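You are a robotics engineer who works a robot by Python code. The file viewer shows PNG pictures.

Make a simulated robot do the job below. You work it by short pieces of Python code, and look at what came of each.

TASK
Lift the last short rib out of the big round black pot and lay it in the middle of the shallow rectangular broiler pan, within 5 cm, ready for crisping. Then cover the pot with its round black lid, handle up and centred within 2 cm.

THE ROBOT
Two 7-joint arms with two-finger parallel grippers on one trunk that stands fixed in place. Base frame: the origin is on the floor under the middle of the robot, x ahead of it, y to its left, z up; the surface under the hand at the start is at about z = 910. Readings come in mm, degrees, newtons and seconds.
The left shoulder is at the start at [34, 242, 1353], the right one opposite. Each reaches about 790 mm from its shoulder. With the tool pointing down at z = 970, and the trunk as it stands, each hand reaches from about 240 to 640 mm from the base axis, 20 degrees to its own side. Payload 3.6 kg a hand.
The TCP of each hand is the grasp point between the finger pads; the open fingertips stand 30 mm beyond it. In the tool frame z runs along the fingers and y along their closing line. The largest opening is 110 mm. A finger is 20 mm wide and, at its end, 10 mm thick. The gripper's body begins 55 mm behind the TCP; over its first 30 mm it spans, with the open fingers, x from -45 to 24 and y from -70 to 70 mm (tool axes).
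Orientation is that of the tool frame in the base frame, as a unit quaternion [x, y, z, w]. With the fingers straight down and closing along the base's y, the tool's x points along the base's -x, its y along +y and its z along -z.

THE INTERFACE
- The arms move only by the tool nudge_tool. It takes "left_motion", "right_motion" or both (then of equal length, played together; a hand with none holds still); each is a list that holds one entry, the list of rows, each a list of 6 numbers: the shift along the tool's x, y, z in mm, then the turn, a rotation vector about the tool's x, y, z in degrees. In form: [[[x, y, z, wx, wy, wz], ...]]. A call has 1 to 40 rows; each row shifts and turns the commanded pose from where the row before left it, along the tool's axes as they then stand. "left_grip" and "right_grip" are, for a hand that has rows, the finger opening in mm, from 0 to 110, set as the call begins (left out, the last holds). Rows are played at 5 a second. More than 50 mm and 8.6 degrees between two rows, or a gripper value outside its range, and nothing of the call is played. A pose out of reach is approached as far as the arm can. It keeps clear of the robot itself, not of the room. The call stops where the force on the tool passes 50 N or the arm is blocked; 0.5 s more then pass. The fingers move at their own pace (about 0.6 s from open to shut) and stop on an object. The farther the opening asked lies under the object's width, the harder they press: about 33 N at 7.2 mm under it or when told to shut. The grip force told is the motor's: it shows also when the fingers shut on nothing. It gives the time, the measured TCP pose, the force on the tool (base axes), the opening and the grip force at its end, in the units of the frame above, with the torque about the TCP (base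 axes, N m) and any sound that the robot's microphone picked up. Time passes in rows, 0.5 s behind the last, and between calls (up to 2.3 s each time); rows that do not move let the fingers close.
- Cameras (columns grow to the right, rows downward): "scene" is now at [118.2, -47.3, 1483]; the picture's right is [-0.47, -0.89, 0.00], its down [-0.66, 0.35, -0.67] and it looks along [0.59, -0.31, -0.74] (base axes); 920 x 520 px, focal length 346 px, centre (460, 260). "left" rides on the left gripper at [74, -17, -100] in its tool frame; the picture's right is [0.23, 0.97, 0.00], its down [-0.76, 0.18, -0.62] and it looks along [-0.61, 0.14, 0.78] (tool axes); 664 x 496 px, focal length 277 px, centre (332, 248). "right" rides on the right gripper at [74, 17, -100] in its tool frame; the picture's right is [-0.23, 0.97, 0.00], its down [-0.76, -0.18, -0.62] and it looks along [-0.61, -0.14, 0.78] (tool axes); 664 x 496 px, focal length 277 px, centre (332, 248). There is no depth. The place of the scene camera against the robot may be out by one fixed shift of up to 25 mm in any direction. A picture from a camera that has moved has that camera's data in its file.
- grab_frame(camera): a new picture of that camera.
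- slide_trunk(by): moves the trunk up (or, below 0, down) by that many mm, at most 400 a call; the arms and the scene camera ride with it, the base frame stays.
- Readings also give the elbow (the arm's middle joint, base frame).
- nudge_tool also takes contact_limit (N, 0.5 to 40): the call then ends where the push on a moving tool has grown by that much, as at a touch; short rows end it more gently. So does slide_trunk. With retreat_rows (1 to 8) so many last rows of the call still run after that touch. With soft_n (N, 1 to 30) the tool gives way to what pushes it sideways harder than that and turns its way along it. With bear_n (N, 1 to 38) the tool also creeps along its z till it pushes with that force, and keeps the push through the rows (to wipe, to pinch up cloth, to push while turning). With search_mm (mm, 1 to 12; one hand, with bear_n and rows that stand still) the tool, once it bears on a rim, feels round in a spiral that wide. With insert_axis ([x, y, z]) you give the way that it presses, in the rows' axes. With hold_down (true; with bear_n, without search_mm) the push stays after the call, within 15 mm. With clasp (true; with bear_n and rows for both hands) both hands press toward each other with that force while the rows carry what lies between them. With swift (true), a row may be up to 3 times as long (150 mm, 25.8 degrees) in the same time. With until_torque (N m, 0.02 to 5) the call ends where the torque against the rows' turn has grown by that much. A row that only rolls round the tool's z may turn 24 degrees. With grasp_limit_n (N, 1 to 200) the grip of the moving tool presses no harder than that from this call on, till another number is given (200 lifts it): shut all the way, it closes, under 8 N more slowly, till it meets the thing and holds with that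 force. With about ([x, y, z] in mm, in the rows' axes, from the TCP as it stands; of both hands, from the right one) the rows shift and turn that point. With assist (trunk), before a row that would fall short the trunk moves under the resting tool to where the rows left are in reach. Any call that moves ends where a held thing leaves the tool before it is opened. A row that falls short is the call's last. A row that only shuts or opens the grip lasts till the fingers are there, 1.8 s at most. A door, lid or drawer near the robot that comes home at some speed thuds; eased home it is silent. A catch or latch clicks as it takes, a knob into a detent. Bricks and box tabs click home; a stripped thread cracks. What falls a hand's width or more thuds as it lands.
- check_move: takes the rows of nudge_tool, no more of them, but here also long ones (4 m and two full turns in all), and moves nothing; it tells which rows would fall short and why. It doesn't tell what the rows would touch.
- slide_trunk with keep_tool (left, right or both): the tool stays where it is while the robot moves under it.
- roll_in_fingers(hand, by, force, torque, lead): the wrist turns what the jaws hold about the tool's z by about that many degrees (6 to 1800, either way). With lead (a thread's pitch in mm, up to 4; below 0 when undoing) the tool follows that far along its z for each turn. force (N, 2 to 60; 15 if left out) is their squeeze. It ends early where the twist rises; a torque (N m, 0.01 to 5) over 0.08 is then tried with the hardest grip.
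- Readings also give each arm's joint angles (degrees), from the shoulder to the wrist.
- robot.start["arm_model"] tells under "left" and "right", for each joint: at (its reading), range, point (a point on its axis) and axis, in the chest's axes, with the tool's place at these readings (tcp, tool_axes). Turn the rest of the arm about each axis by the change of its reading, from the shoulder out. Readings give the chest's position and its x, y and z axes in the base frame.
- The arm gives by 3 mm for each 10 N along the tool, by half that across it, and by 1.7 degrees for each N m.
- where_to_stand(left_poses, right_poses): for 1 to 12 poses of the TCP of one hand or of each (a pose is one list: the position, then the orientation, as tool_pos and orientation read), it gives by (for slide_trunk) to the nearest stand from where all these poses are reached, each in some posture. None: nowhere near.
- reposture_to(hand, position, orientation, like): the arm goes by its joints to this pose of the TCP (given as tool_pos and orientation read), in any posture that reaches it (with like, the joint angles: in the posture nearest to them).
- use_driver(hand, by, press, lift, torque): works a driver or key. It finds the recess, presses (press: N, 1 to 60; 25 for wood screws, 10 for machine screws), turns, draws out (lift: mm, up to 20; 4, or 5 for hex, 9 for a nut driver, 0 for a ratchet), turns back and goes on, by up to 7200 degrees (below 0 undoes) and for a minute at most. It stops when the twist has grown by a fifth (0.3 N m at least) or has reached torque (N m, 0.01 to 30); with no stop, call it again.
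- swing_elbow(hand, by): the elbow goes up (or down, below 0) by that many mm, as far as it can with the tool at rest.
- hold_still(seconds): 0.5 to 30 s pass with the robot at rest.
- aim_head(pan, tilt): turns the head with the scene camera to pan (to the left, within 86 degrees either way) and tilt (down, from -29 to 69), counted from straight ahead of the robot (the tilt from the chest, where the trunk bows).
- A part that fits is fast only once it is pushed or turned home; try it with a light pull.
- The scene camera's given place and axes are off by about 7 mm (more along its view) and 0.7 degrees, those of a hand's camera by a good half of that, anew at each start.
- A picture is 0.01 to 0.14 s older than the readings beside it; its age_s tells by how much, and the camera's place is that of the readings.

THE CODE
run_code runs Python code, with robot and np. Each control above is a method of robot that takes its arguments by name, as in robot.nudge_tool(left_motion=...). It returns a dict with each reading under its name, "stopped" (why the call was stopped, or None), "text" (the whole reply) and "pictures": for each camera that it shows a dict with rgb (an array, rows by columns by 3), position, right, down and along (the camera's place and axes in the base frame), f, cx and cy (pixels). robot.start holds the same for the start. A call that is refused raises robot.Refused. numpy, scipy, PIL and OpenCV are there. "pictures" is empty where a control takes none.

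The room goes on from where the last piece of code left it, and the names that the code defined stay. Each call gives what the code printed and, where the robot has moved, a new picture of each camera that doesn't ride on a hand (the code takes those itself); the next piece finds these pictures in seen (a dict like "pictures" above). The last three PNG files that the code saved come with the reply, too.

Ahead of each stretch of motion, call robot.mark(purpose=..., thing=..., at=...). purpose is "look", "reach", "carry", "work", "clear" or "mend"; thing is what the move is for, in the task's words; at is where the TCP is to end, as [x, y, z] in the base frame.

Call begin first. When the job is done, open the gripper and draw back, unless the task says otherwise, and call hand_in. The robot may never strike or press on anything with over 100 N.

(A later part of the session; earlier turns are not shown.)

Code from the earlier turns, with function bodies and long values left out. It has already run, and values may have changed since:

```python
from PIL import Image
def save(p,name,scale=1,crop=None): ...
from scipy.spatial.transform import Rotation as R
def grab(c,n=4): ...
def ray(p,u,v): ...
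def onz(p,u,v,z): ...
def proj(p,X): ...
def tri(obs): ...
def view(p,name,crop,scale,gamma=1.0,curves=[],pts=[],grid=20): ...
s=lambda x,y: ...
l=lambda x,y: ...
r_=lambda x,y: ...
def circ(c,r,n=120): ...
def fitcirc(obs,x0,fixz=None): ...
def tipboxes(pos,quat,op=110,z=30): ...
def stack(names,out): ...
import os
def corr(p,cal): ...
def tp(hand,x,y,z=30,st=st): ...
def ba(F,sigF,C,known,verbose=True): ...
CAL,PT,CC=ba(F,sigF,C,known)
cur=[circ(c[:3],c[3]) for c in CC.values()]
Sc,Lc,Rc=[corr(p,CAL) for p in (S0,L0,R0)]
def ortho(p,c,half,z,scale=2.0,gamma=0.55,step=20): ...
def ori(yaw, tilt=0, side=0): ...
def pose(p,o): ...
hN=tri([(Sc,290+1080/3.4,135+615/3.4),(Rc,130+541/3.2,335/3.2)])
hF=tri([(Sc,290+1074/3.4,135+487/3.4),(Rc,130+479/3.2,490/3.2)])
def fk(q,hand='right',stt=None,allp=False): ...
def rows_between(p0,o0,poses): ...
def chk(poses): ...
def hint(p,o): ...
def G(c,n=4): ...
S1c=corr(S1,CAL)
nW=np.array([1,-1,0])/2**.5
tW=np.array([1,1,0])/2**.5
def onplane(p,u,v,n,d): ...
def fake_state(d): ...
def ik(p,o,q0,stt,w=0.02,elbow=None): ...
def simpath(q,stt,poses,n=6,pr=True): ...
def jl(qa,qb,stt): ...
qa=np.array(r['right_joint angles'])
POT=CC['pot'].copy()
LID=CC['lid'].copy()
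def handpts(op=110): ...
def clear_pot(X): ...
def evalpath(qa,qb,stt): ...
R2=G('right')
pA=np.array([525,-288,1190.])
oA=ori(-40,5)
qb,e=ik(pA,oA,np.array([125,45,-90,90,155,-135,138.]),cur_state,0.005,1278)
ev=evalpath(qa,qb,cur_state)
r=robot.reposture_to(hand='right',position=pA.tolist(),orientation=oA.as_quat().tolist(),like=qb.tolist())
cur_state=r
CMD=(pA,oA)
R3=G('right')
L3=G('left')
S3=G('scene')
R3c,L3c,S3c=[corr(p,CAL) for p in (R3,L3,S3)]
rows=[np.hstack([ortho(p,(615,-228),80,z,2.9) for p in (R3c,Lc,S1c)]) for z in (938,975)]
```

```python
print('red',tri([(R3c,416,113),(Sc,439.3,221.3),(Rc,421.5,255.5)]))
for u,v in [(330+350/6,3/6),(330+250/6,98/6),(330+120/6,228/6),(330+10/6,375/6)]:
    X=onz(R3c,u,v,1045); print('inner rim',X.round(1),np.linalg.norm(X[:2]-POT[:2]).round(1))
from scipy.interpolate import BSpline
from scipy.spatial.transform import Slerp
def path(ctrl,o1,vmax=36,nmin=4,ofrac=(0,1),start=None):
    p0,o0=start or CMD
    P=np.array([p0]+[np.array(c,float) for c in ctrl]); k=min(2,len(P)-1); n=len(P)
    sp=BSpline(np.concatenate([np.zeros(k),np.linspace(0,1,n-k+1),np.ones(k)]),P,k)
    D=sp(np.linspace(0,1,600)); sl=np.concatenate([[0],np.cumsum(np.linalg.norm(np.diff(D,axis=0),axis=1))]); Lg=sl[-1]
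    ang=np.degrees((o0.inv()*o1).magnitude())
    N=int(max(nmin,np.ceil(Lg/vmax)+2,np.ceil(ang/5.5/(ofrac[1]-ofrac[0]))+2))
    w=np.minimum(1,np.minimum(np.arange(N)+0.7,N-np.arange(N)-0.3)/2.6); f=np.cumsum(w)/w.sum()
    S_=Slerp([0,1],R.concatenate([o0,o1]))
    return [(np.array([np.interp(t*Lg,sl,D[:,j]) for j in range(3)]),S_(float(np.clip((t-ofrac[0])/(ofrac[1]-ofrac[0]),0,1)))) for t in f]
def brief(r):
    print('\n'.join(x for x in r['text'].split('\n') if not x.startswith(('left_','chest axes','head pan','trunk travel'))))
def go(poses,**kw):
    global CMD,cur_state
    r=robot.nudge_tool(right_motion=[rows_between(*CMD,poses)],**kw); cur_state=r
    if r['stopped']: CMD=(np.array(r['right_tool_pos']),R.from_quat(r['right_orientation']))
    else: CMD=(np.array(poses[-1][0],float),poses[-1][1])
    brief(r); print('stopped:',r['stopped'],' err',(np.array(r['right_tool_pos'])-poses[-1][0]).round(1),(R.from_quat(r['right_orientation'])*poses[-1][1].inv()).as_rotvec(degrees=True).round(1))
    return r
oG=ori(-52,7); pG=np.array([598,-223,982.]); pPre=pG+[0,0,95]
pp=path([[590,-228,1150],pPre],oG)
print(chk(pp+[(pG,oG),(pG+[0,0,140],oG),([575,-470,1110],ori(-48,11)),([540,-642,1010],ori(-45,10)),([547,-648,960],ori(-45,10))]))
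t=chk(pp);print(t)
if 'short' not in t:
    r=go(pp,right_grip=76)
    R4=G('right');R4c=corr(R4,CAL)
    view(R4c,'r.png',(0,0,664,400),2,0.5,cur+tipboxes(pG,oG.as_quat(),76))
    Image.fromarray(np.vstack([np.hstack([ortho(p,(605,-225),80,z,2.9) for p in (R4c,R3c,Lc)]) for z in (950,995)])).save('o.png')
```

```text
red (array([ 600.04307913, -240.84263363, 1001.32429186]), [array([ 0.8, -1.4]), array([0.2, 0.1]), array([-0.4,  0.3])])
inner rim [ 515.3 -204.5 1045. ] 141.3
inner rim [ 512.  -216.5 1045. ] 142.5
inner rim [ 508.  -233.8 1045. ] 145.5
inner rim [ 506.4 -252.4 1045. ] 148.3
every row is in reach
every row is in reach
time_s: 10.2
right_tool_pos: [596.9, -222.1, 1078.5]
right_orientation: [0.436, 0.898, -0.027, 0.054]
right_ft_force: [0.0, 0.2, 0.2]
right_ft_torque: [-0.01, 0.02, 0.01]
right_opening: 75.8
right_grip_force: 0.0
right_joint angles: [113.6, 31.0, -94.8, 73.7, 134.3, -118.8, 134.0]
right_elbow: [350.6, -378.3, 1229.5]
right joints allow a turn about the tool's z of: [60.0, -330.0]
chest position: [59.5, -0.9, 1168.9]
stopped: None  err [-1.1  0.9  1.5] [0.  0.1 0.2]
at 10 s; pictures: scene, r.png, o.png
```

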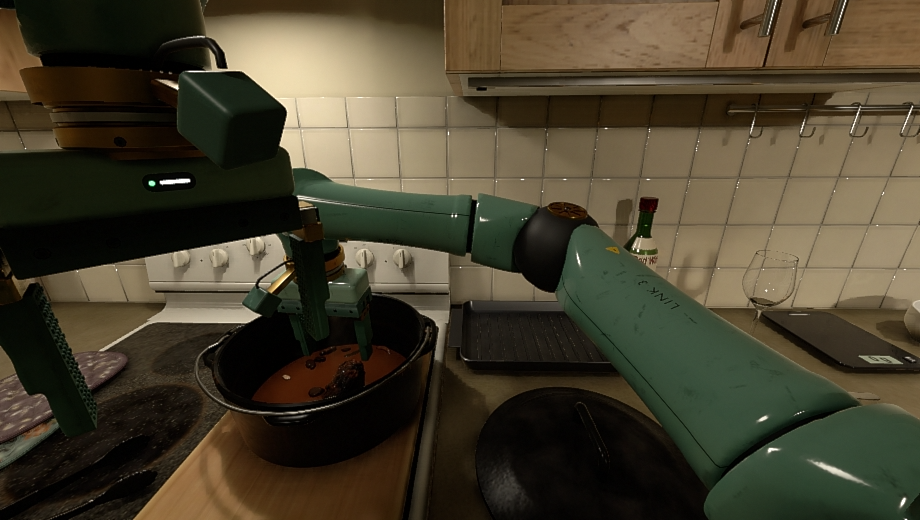

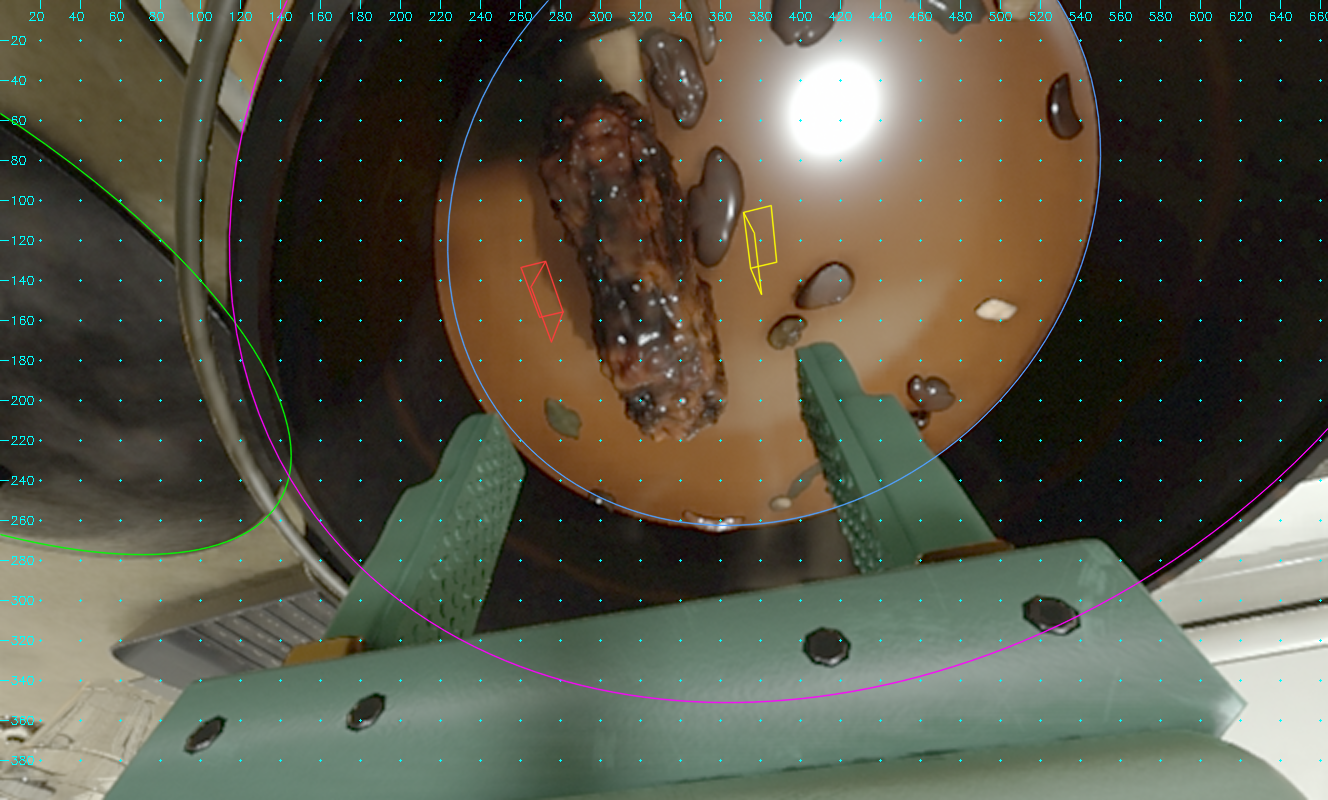

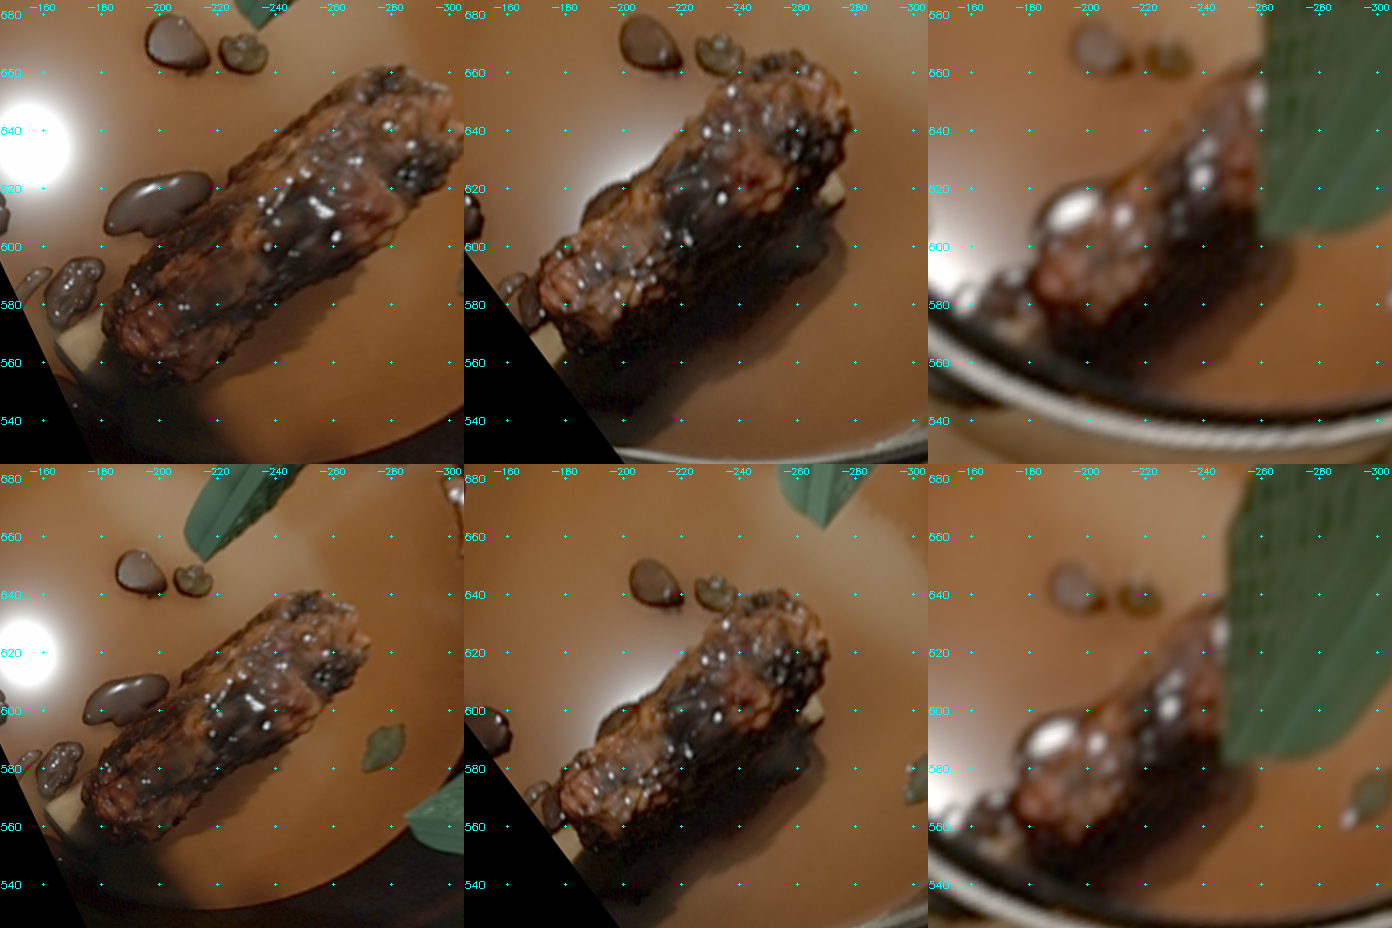

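```python
body=np.array([[24,-70,0],[-45,-70,0],[-45,70,0],[24,70,0],[24,-70,0]],float)
B=oG.apply(body)+pG; zax=oG.apply([0,0,1]); B=B+np.outer((1046-B[:,2])/zax[2],zax)
view(R4c,'r.png',(60,0,360,330),3.4,0.3,[B,circ(POT[:3],POT[3])])
H=oG.apply(handpts(76))+pG
print(np.c_[H[16:],np.linalg.norm(H[16:,:2]-POT[:2],axis=1)].round())
S4=G('scene'); view(corr(S4,CAL),'s.png',(190,170,460,440),4,0.5,[circ(POT[:3],POT[3])],list(oG.apply(handpts(76)[-8:])+pPre))
```

```text
[[ 566. -296. 1042.  107.]
 [ 564. -293. 1072.  108.]
 [ 562. -291. 1092.  108.]
 [ 621. -253. 1042.   38.]
 [ 619. -250. 1072.   38.]
 [ 618. -248. 1092.   39.]
 [ 677. -210. 1042.   33.]
 [ 674. -207. 1072.   34.]
 [ 673. -205. 1092.   34.]
 [ 524. -242. 1034.  130.]
 [ 522. -239. 1063.  132.]
 [ 520. -237. 1083.  133.]
 [ 579. -199. 1034.   82.]
 [ 577. -196. 1063.   85.]
 [ 575. -194. 1083.   87.]
 [ 634. -156. 1034.   80.]
 [ 632. -153. 1063.   83.]
 [ 631. -151. 1083.   86.]
 [ 550. -163. 1101.  126.]
 [ 553. -167. 1062.  121.]
 [ 581. -138. 1101.  120.]
 [ 584. -142. 1062.  115.]
 [ 523. -128. 1096.  168.]
 [ 526. -132. 1056.  163.]
 [ 554. -104. 1096.  163.]
 [ 557. -108. 1056.  158.]]
at 10 s; pictures: r.png, s.png
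```

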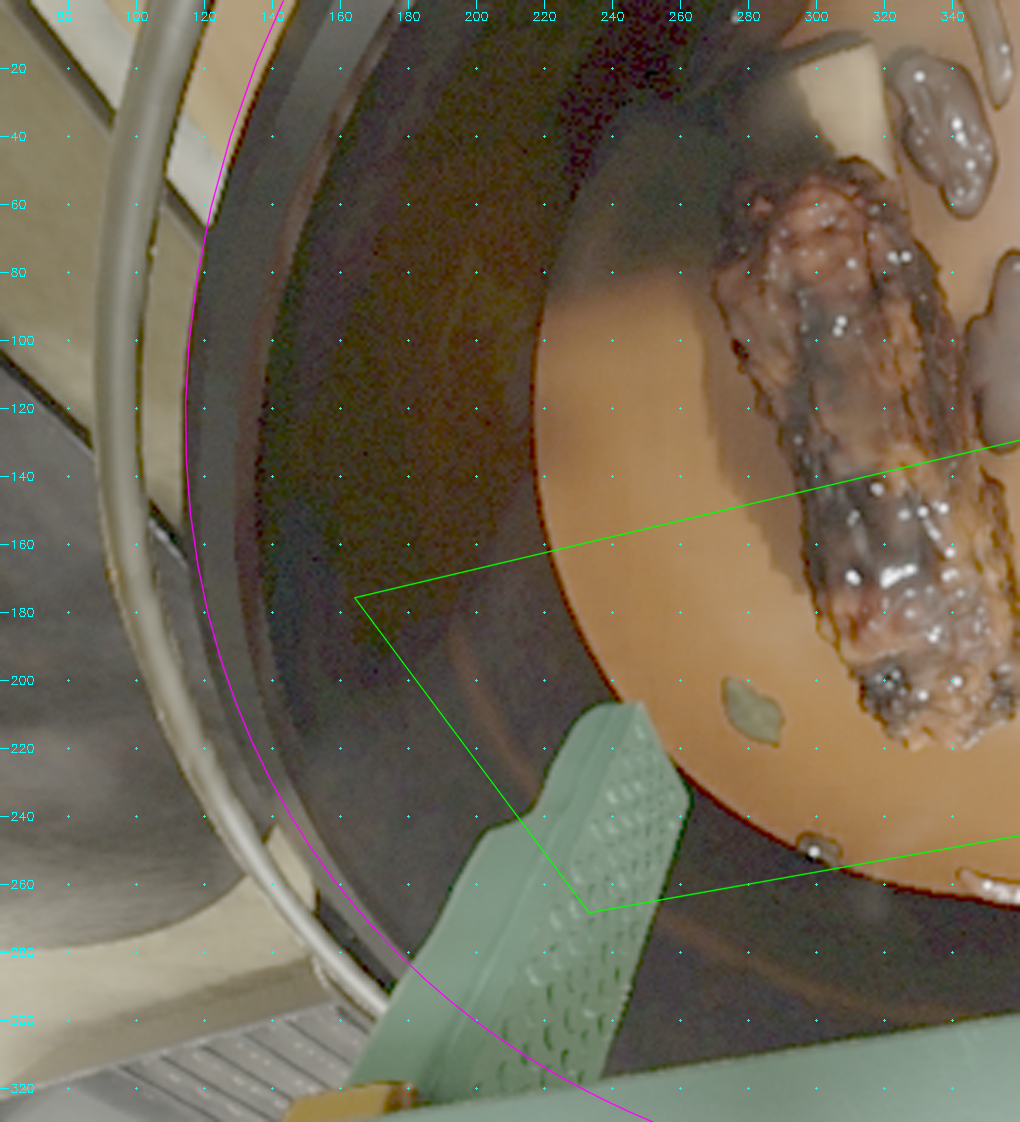

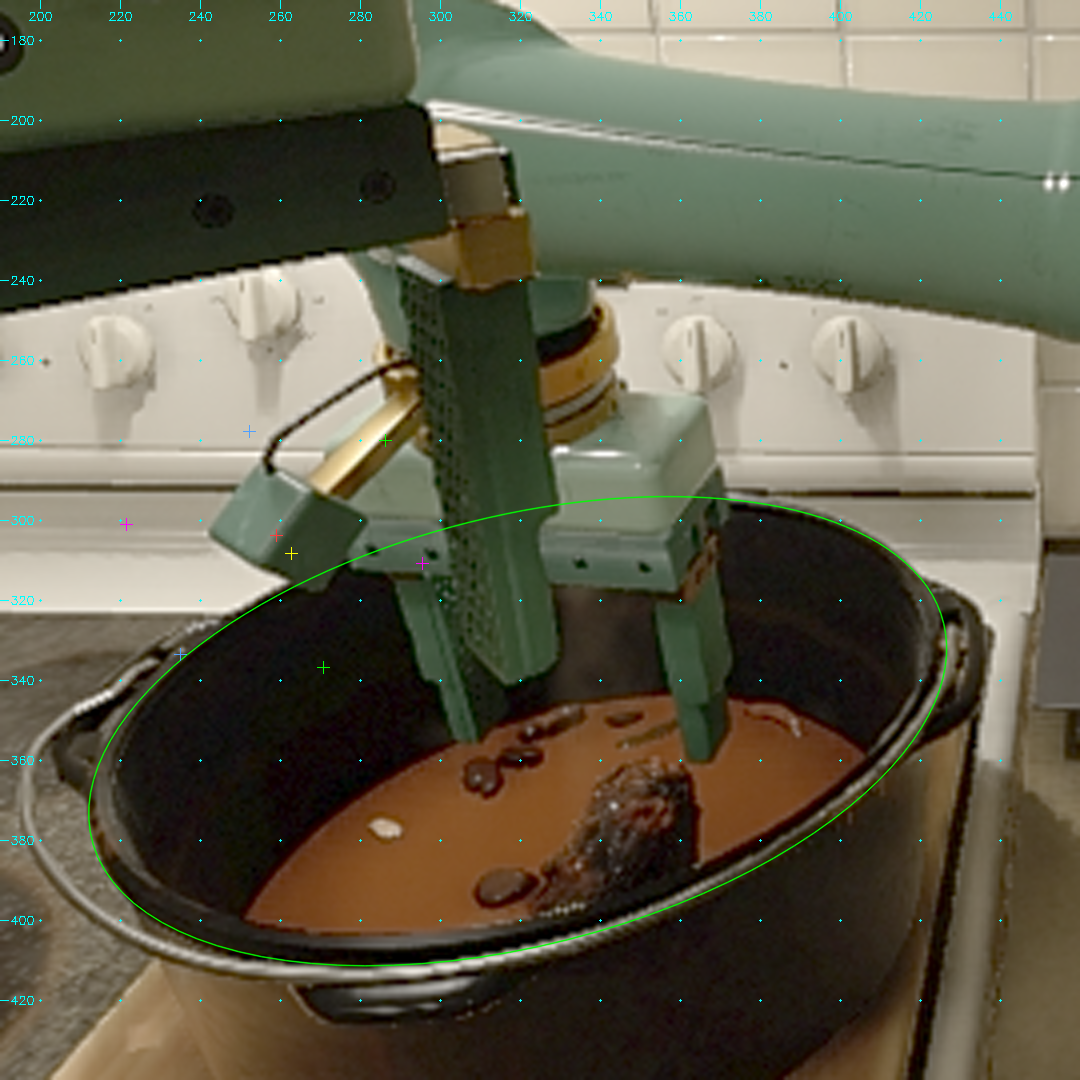

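```python
oG=ori(-53,7); pG=np.array([599.5,-223.5,980.])
robot.mark(purpose="reach",thing="short rib",at=pG.tolist())
r=go(path([pG],oG,vmax=20))
if not r['stopped'] and np.linalg.norm(r['right_ft_force'])<4:
    r=go([CMD],right_grip=0,grasp_limit_n=14)
R5=G('right');R5c=corr(R5,CAL)
view(R5c,'r.png',(0,0,664,400),2,0.5)
```

```text
time_s: 12.0
right_tool_pos: [598.8, -223.5, 979.3]
right_orientation: [0.444, 0.894, -0.029, 0.052]
right_ft_force: [0.2, -0.2, 0.1]
right_ft_torque: [0.03, 0.02, 0.01]
right_opening: 75.8
right_grip_force: 0.0
right_joint angles: [102.9, 32.2, -95.1, 76.4, 121.2, -107.5, 131.2]
right_elbow: [358.6, -381.7, 1182.0]
right joints allow a turn about the tool's z of: [60.0, -330.0]
chest position: [59.5, -0.8, 1168.9]
stopped: None  err [-0.7  0.  -0.7] [-0.1  0.4  0.2]
time_s: 14.3
right_tool_pos: [598.8, -223.9, 978.9]
right_orientation: [0.447, 0.893, -0.029, 0.053]
right_ft_force: [0.3, 0.0, 0.1]
right_mean force: [-0.06, 0.11, -0.01]
right_ft_torque: [-0.01, 0.01, -0.02]
right_opening: 40.4
right_grip_force: 10.9
right_joint angles: [102.9, 32.4, -95.1, 76.6, 120.9, -107.2, 131.6]
right_elbow: [356.9, -383.9, 1180.2]
right joints allow a turn about the tool's z of: [60.0, -330.0]
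chest position: [59.6, -1.0, 1168.8]
stopped: None  err [-0.7 -0.4 -1.1] [-0.1  0.3 -0.2]
at 14 s; pictures: scene, r.png
```

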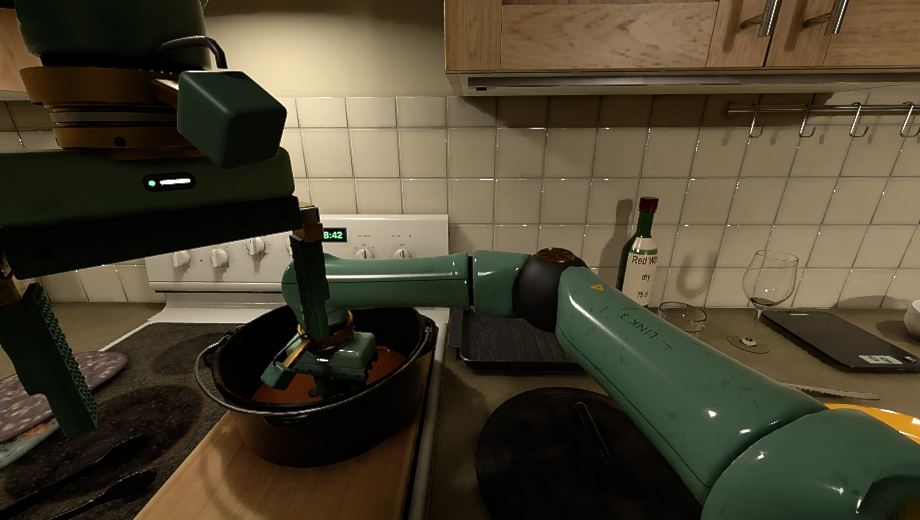

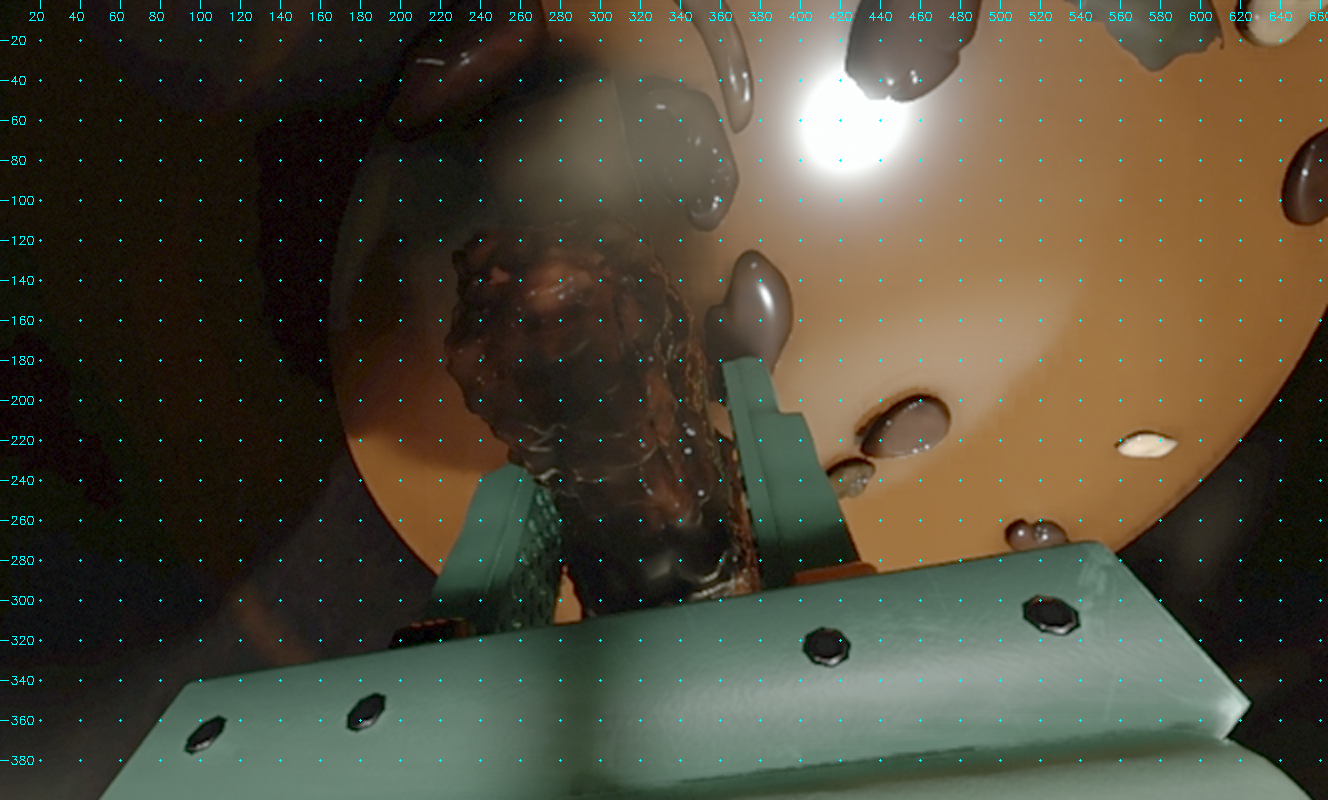

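```python
robot.mark(purpose="carry",thing="short rib",at=[548,-649,962])
r=go(path([[600,-228,1118]],oG,vmax=25))
R6=G('right');R6c=corr(R6,CAL)
view(R6c,'r.png',(0,0,664,400),2,0.5)
Image.fromarray(np.vstack([np.hstack([ortho(p,(549,-650),230,932,1.5,step=50) for p in ps]) for ps in ((Sc,S3c),(Rc,R3c))])).save('o.png')
```

```text
time_s: 16.3
right_tool_pos: [600.0, -227.6, 1117.0]
right_orientation: [0.445, 0.894, -0.027, 0.053]
right_ft_force: [-0.8, -0.2, -1.4]
right_ft_torque: [0.01, -0.01, -0.01]
right_opening: 40.2
right_grip_force: 13.0
right_joint angles: [118.4, 29.5, -96.2, 69.5, 140.1, -123.1, 134.8]
right_elbow: [354.2, -370.9, 1254.1]
right joints allow a turn about the tool's z of: [60.0, -330.0]
chest position: [59.6, -0.9, 1168.8]
stopped: None  err [ 0.   0.4 -1. ] [0.1 0.2 0.1]
at 16 s; pictures: scene, r.png, o.png
```

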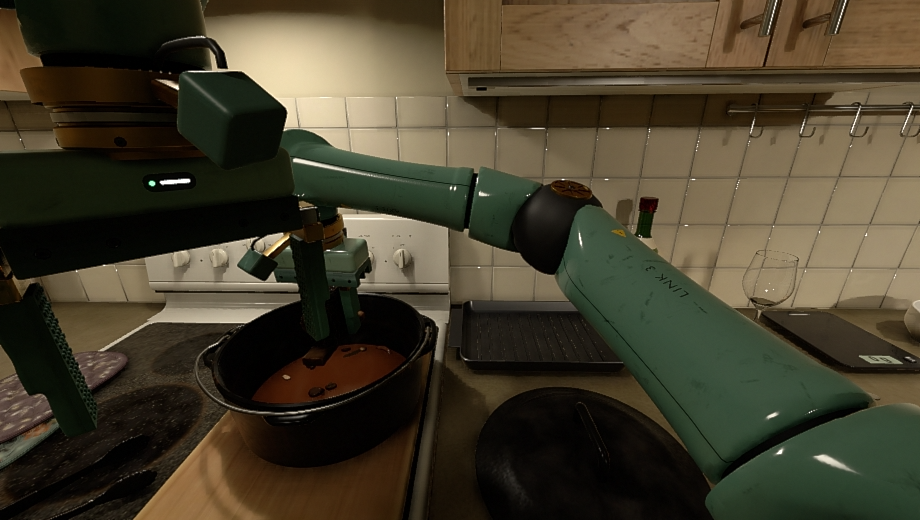

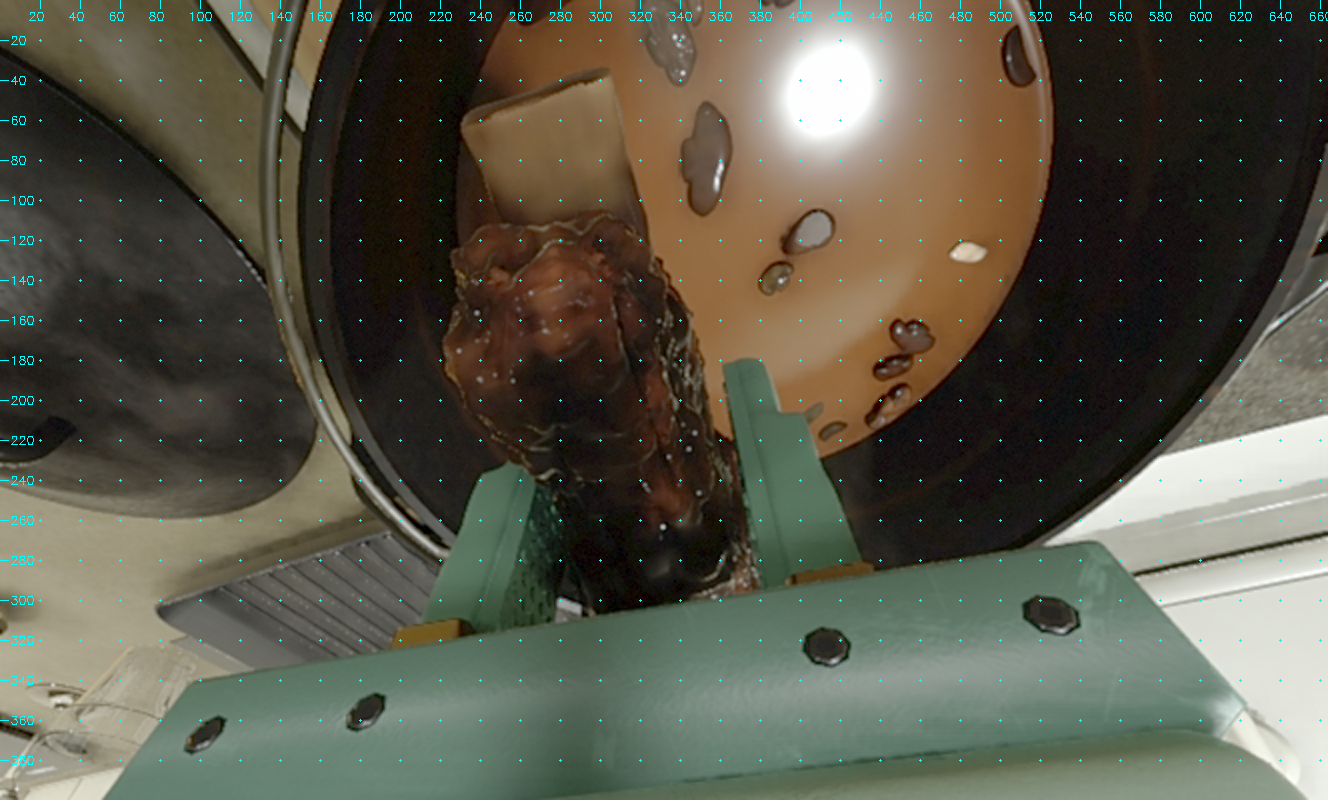

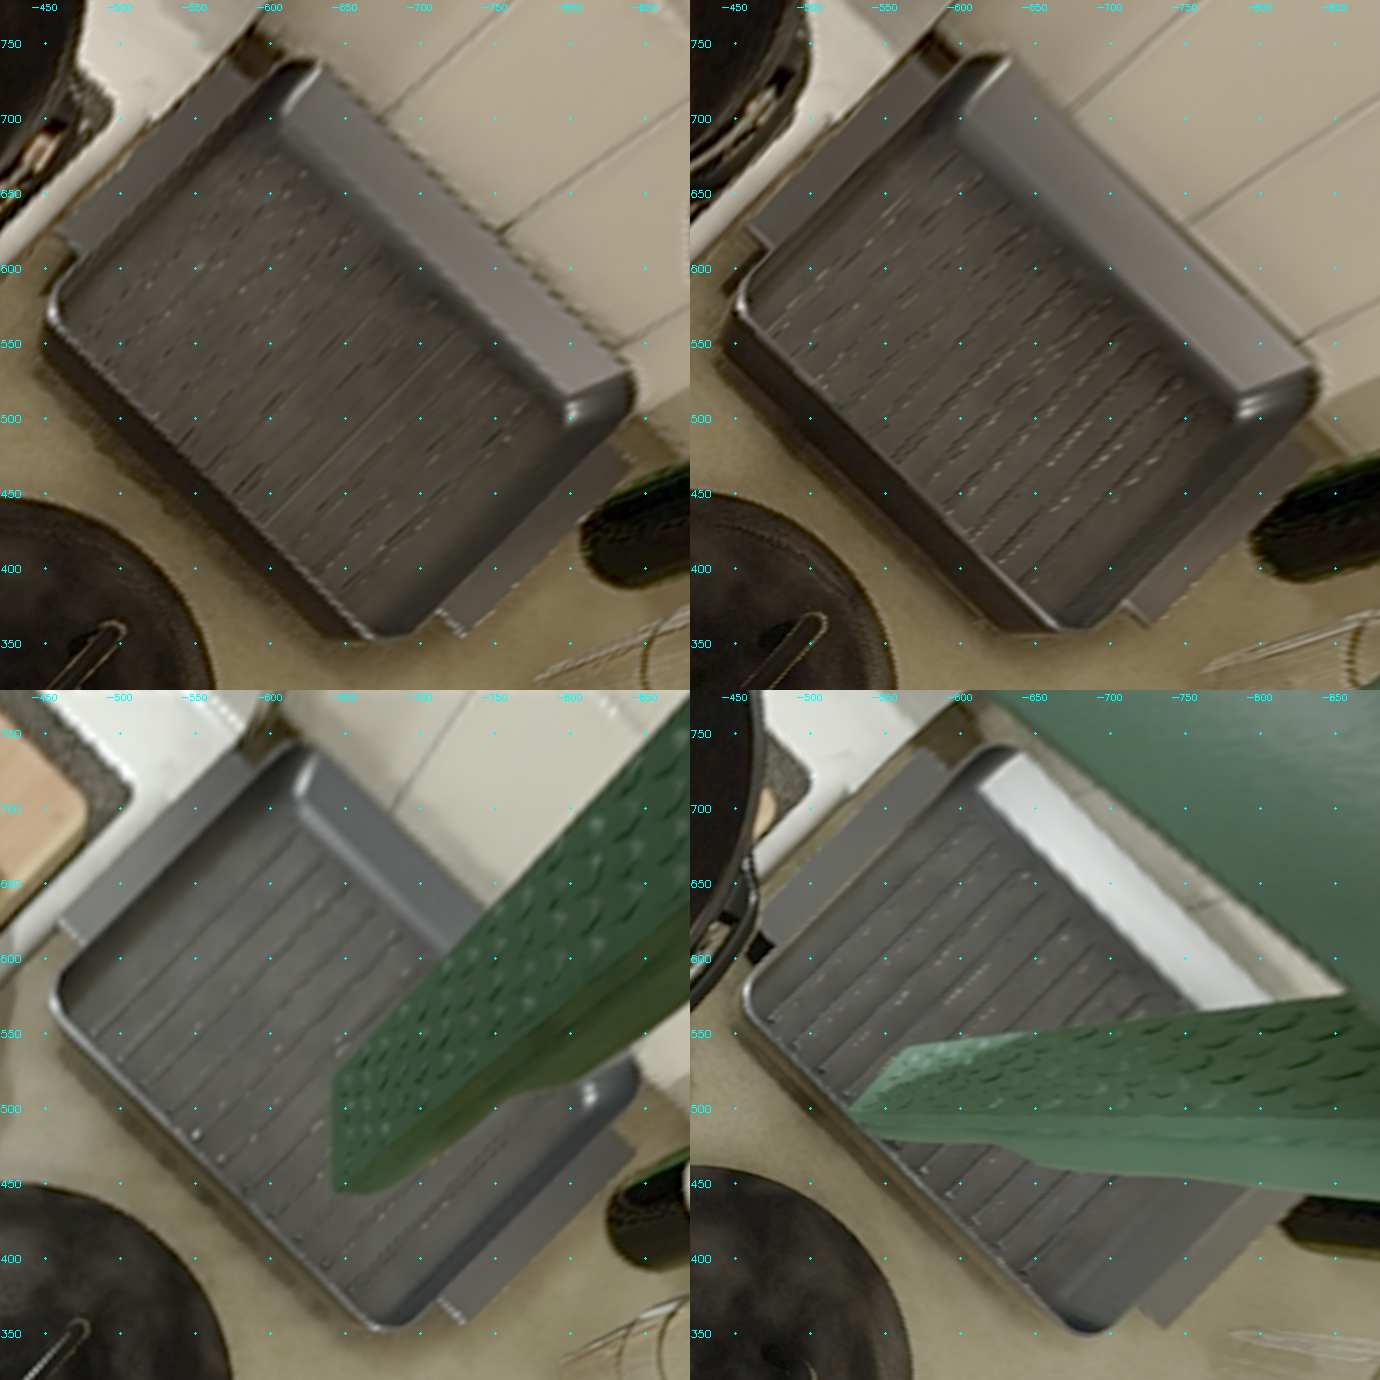

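```python
print(S3c['position'],S3c['along'])
view(S3c,'a.png',(420,40,640,130),6,0.6,grid=10); view(S1c,'b.png',(400,160,620,250),6,0.6,grid=10); stack(['a.png','b.png'],'ab.png'); os.remove('a.png');os.remove('b.png')
X,e=tri([(S1c,425,208),(S3c,446,73)]);print(X,e,X@nW,X@tW)
for u,v in [(470,76),(470,88),(470,92),(470,97),(600,88),(600,95),(440,97)]:
    print(u,v,[onplane(S3c,u,v,nW,d)[2].round() for d in (680,750,850,987)])
```

```text
[ 178.45449892  -66.49675999 1345.01761785] [ 0.68149255 -0.64122528 -0.35272713]
[ 561.24548611 -403.93235419 1414.18853341] [array([-0.2, -0. ]), array([0.3, 0.1])] 682.4837959263112 111.23718234805457
470 76 [np.float64(1410.0), np.float64(1419.0), np.float64(1432.0), np.float64(1450.0)]
470 88 [np.float64(1396.0), np.float64(1403.0), np.float64(1413.0), np.float64(1427.0)]
470 92 [np.float64(1391.0), np.float64(1398.0), np.float64(1407.0), np.float64(1419.0)]
470 97 [np.float64(1385.0), np.float64(1391.0), np.float64(1399.0), np.float64(1410.0)]
600 88 [np.float64(1395.0), np.float64(1402.0), np.float64(1411.0), np.float64(1425.0)]
600 95 [np.float64(1386.0), np.float64(1392.0), np.float64(1400.0), np.float64(1412.0)]
440 97 [np.float64(1386.0), np.float64(1391.0), np.float64(1399.0), np.float64(1410.0)]
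at 16 s; pictures: ab.png
```

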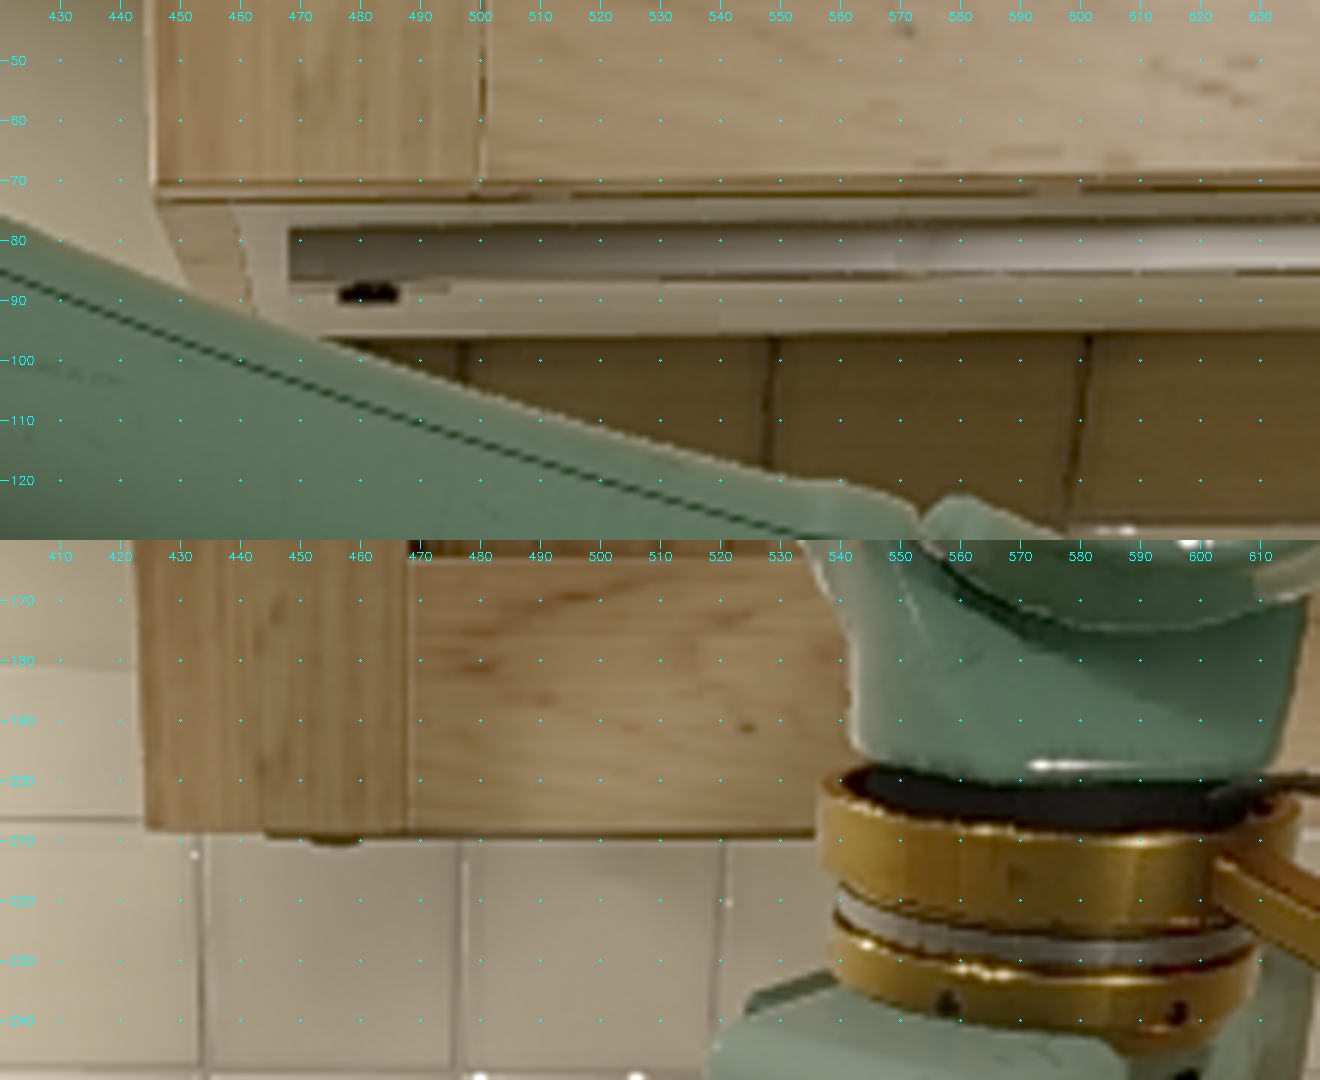

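```python
oP=ori(-47,9); pP=np.array([546,-647,982.])
pp=path([[588,-390,1124],[566,-545,1122],[546,-645,1050],pP],oP,vmax=38,ofrac=(0,0.7))
for p,o in pp: print(p.round(),round(np.linalg.norm((p+o.apply([65,0,45]))[:2]-POT[:2])))
t=chk(pp+[([546,-647,950],oP)]);print(t)
if 'short' not in t:
    r=go(pp)
    R7=G('right');R7c=corr(R7,CAL)
    view(R7c,'r.png',(0,0,664,400),2,0.5,[circ([547,-648,914],50)])
    if not r['stopped']:
        r=go([(pP-[0,0,3*i],oP) for i in range(1,12)],contact_limit=2.5)
        R8=G('right');R8c=corr(R8,CAL)
        view(R8c,'r2.png',(0,0,664,400),2,0.5,[circ([547,-648,914],50)])
```

```text
[ 599. -238. 1118.] 100
[ 597. -261. 1119.] 94
[ 595. -297. 1120.] 97
[ 592. -333. 1121.] 112
[ 588. -369. 1122.] 136
[ 585. -405. 1123.] 165
[ 581. -440. 1123.] 197
[ 576. -476. 1123.] 230
[ 571. -511. 1119.] 265
[ 565. -546. 1111.] 299
[ 559. -578. 1097.] 331
[ 554. -607. 1076.] 360
[ 549. -630. 1048.] 382
[ 547. -643. 1015.] 395
[ 546. -646.  992.] 399
[ 546. -647.  982.] 400
every row is in reach
time_s: 20.5
right_tool_pos: [546.6, -645.6, 982.2]
right_orientation: [0.397, 0.914, -0.032, 0.072]
right_ft_force: [0.1, -0.5, -2.2]
right_ft_torque: [0.04, 0.03, 0.01]
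right_opening: 39.9
right_grip_force: 12.9
right_joint angles: [96.2, 57.8, -79.6, 36.3, 111.0, -102.4, 57.1]
right_elbow: [270.1, -493.0, 1157.2]
right joints allow a turn about the tool's z of: [110.0, -230.0]
chest position: [61.1, -0.1, 1167.8]
stopped: None  err [0.6 1.4 0.2] [-0.1  0.   0. ]
time_s: 23.1
right_tool_pos: [546.3, -645.5, 956.4]
right_orientation: [0.397, 0.914, -0.031, 0.073]
right_ft_force: [0.5, -0.5, -1.1]
right_ft_torque: [-0.05, -0.07, -0.01]
right_opening: 39.9
right_grip_force: 13.1
right_joint angles: [92.7, 58.1, -79.1, 37.1, 110.1, -98.6, 56.1]
right_elbow: [267.3, -490.3, 1146.7]
right joints allow a turn about the tool's z of: [120.0, -230.0]
chest position: [61.0, 0.1, 1167.8]
stopped in row 10 (right hand): the force on the tool changed by as much as was asked; the commanded pose now lies on the row's line, as far along as the tool got
stopped: stopped in row 10 (right hand): the force on the tool changed by as much as was asked; the commanded pose now lies on the row's line, as far along as the tool got  err [0.3 1.5 7.4] [-0.  -0.1  0. ]
at 23 s; pictures: scene, r.png, r2.png
```

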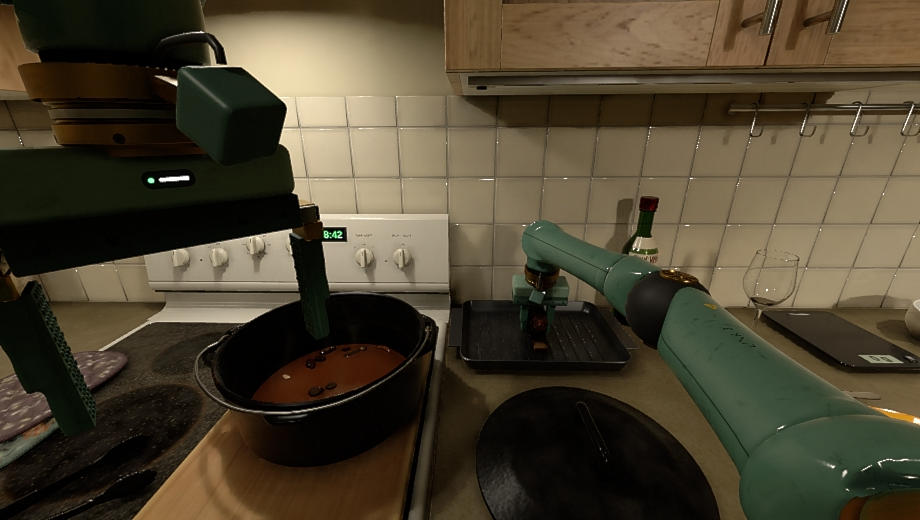

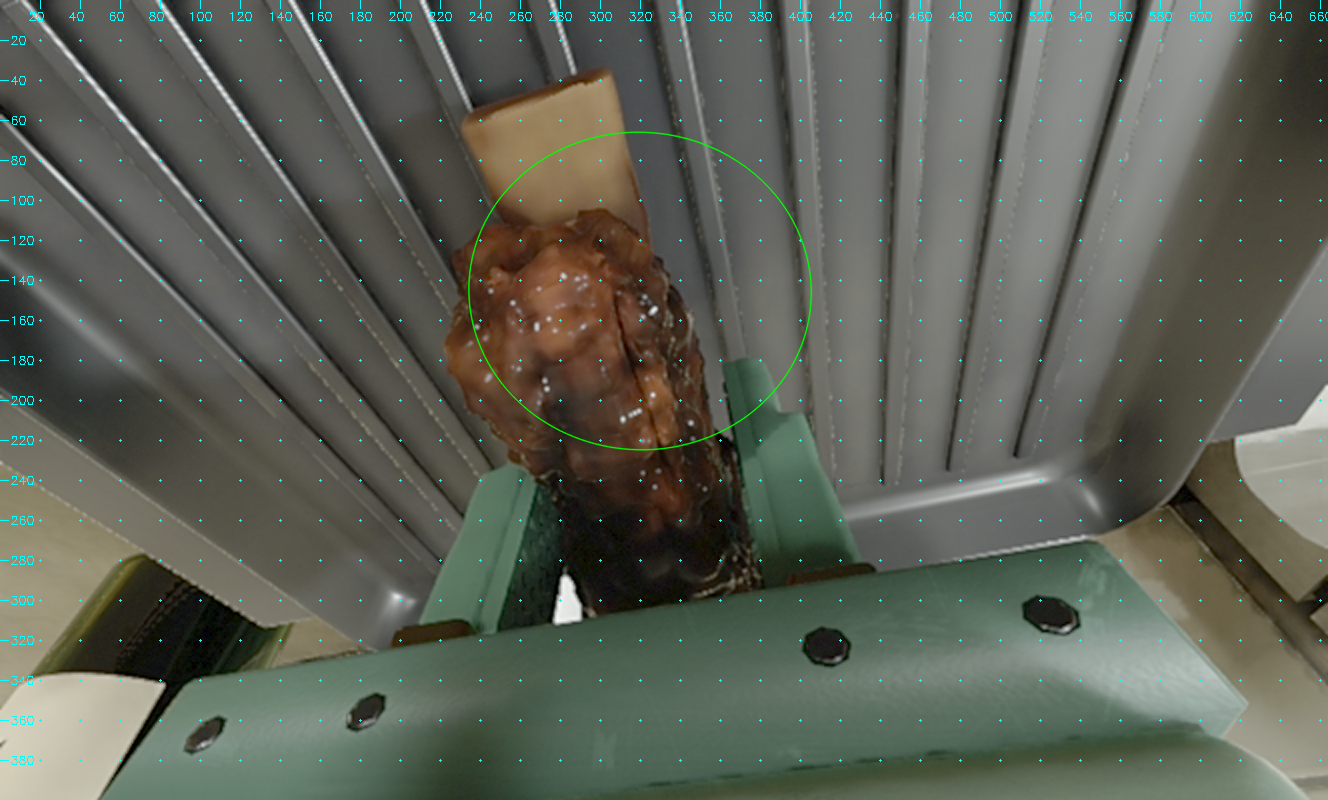

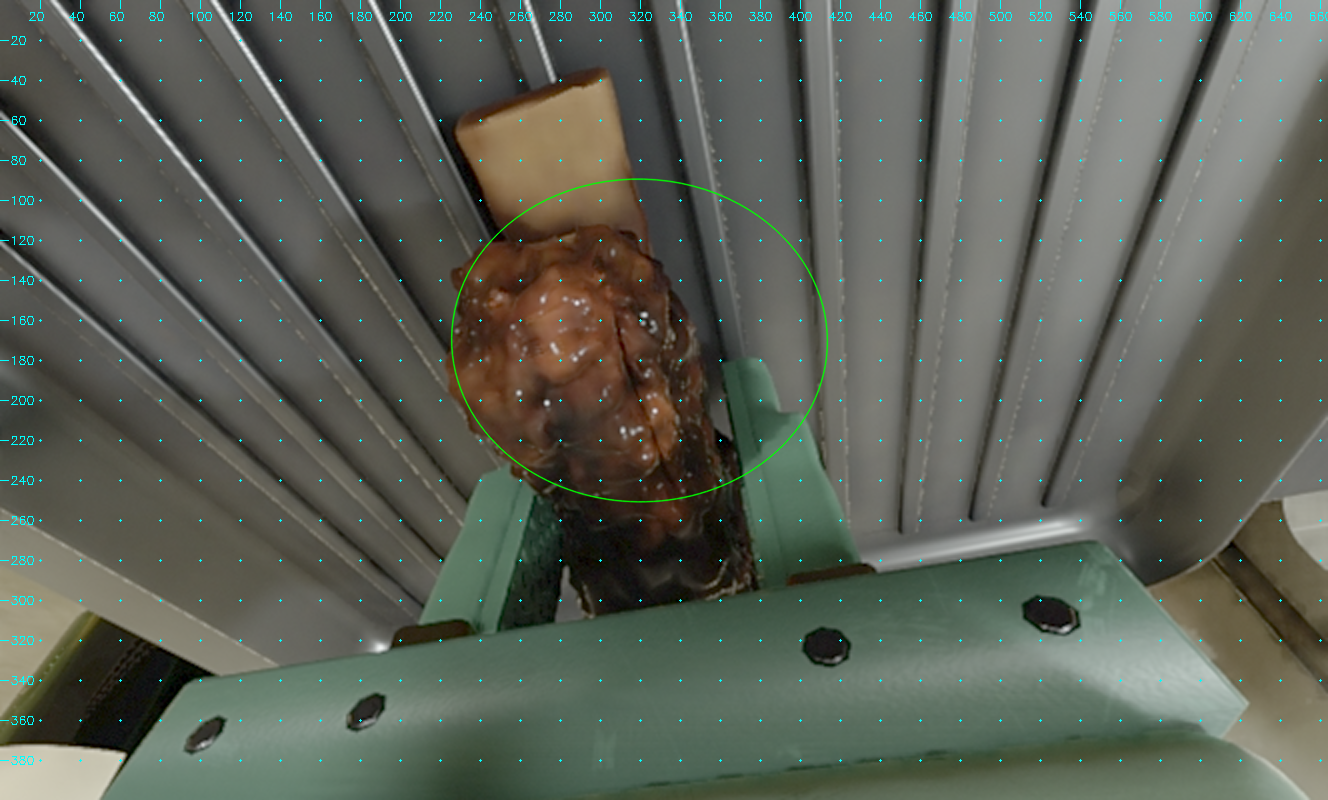

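```python
robot.mark(purpose="clear",thing="short rib",at=[535,-635,1045])
r=go([CMD],right_grip=64)
R9=G('right');R9c=corr(R9,CAL)
view(R9c,'r.png',(0,0,664,400),2,0.5,[circ([547,-648,914],50)])
R2c=corr(R2,CAL)
hl=np.array([hN[0],hF[0]])
view(R2c,'r2.png',(0,0,520,340),2.6,0.4,[hl,circ(LID[:3],LID[3])])
view(R3c,'r3.png',(0,0,240,200),5,0.4,[hl,circ(LID[:3],LID[3])])
```

```text
time_s: 23.7
right_tool_pos: [546.4, -647.3, 956.5]
right_orientation: [0.397, 0.914, -0.032, 0.072]
right_ft_force: [-0.8, 0.5, 0.2]
right_mean force: [0.34, 0.09, 0.09]
right_ft_torque: [0.0, 0.0, -0.03]
right_opening: 64.0
right_grip_force: 0.0
right_joint angles: [92.8, 57.9, -79.0, 36.5, 110.0, -98.7, 55.7]
right_elbow: [269.3, -490.4, 1145.3]
right joints allow a turn about the tool's z of: [120.0, -230.0]
chest position: [60.9, -0.0, 1167.8]
stopped: None  err [ 0.1 -1.8  0.1] [-0.1  0.2 -0. ]
at 24 s; pictures: scene, r.png, r2.png, r3.png
```

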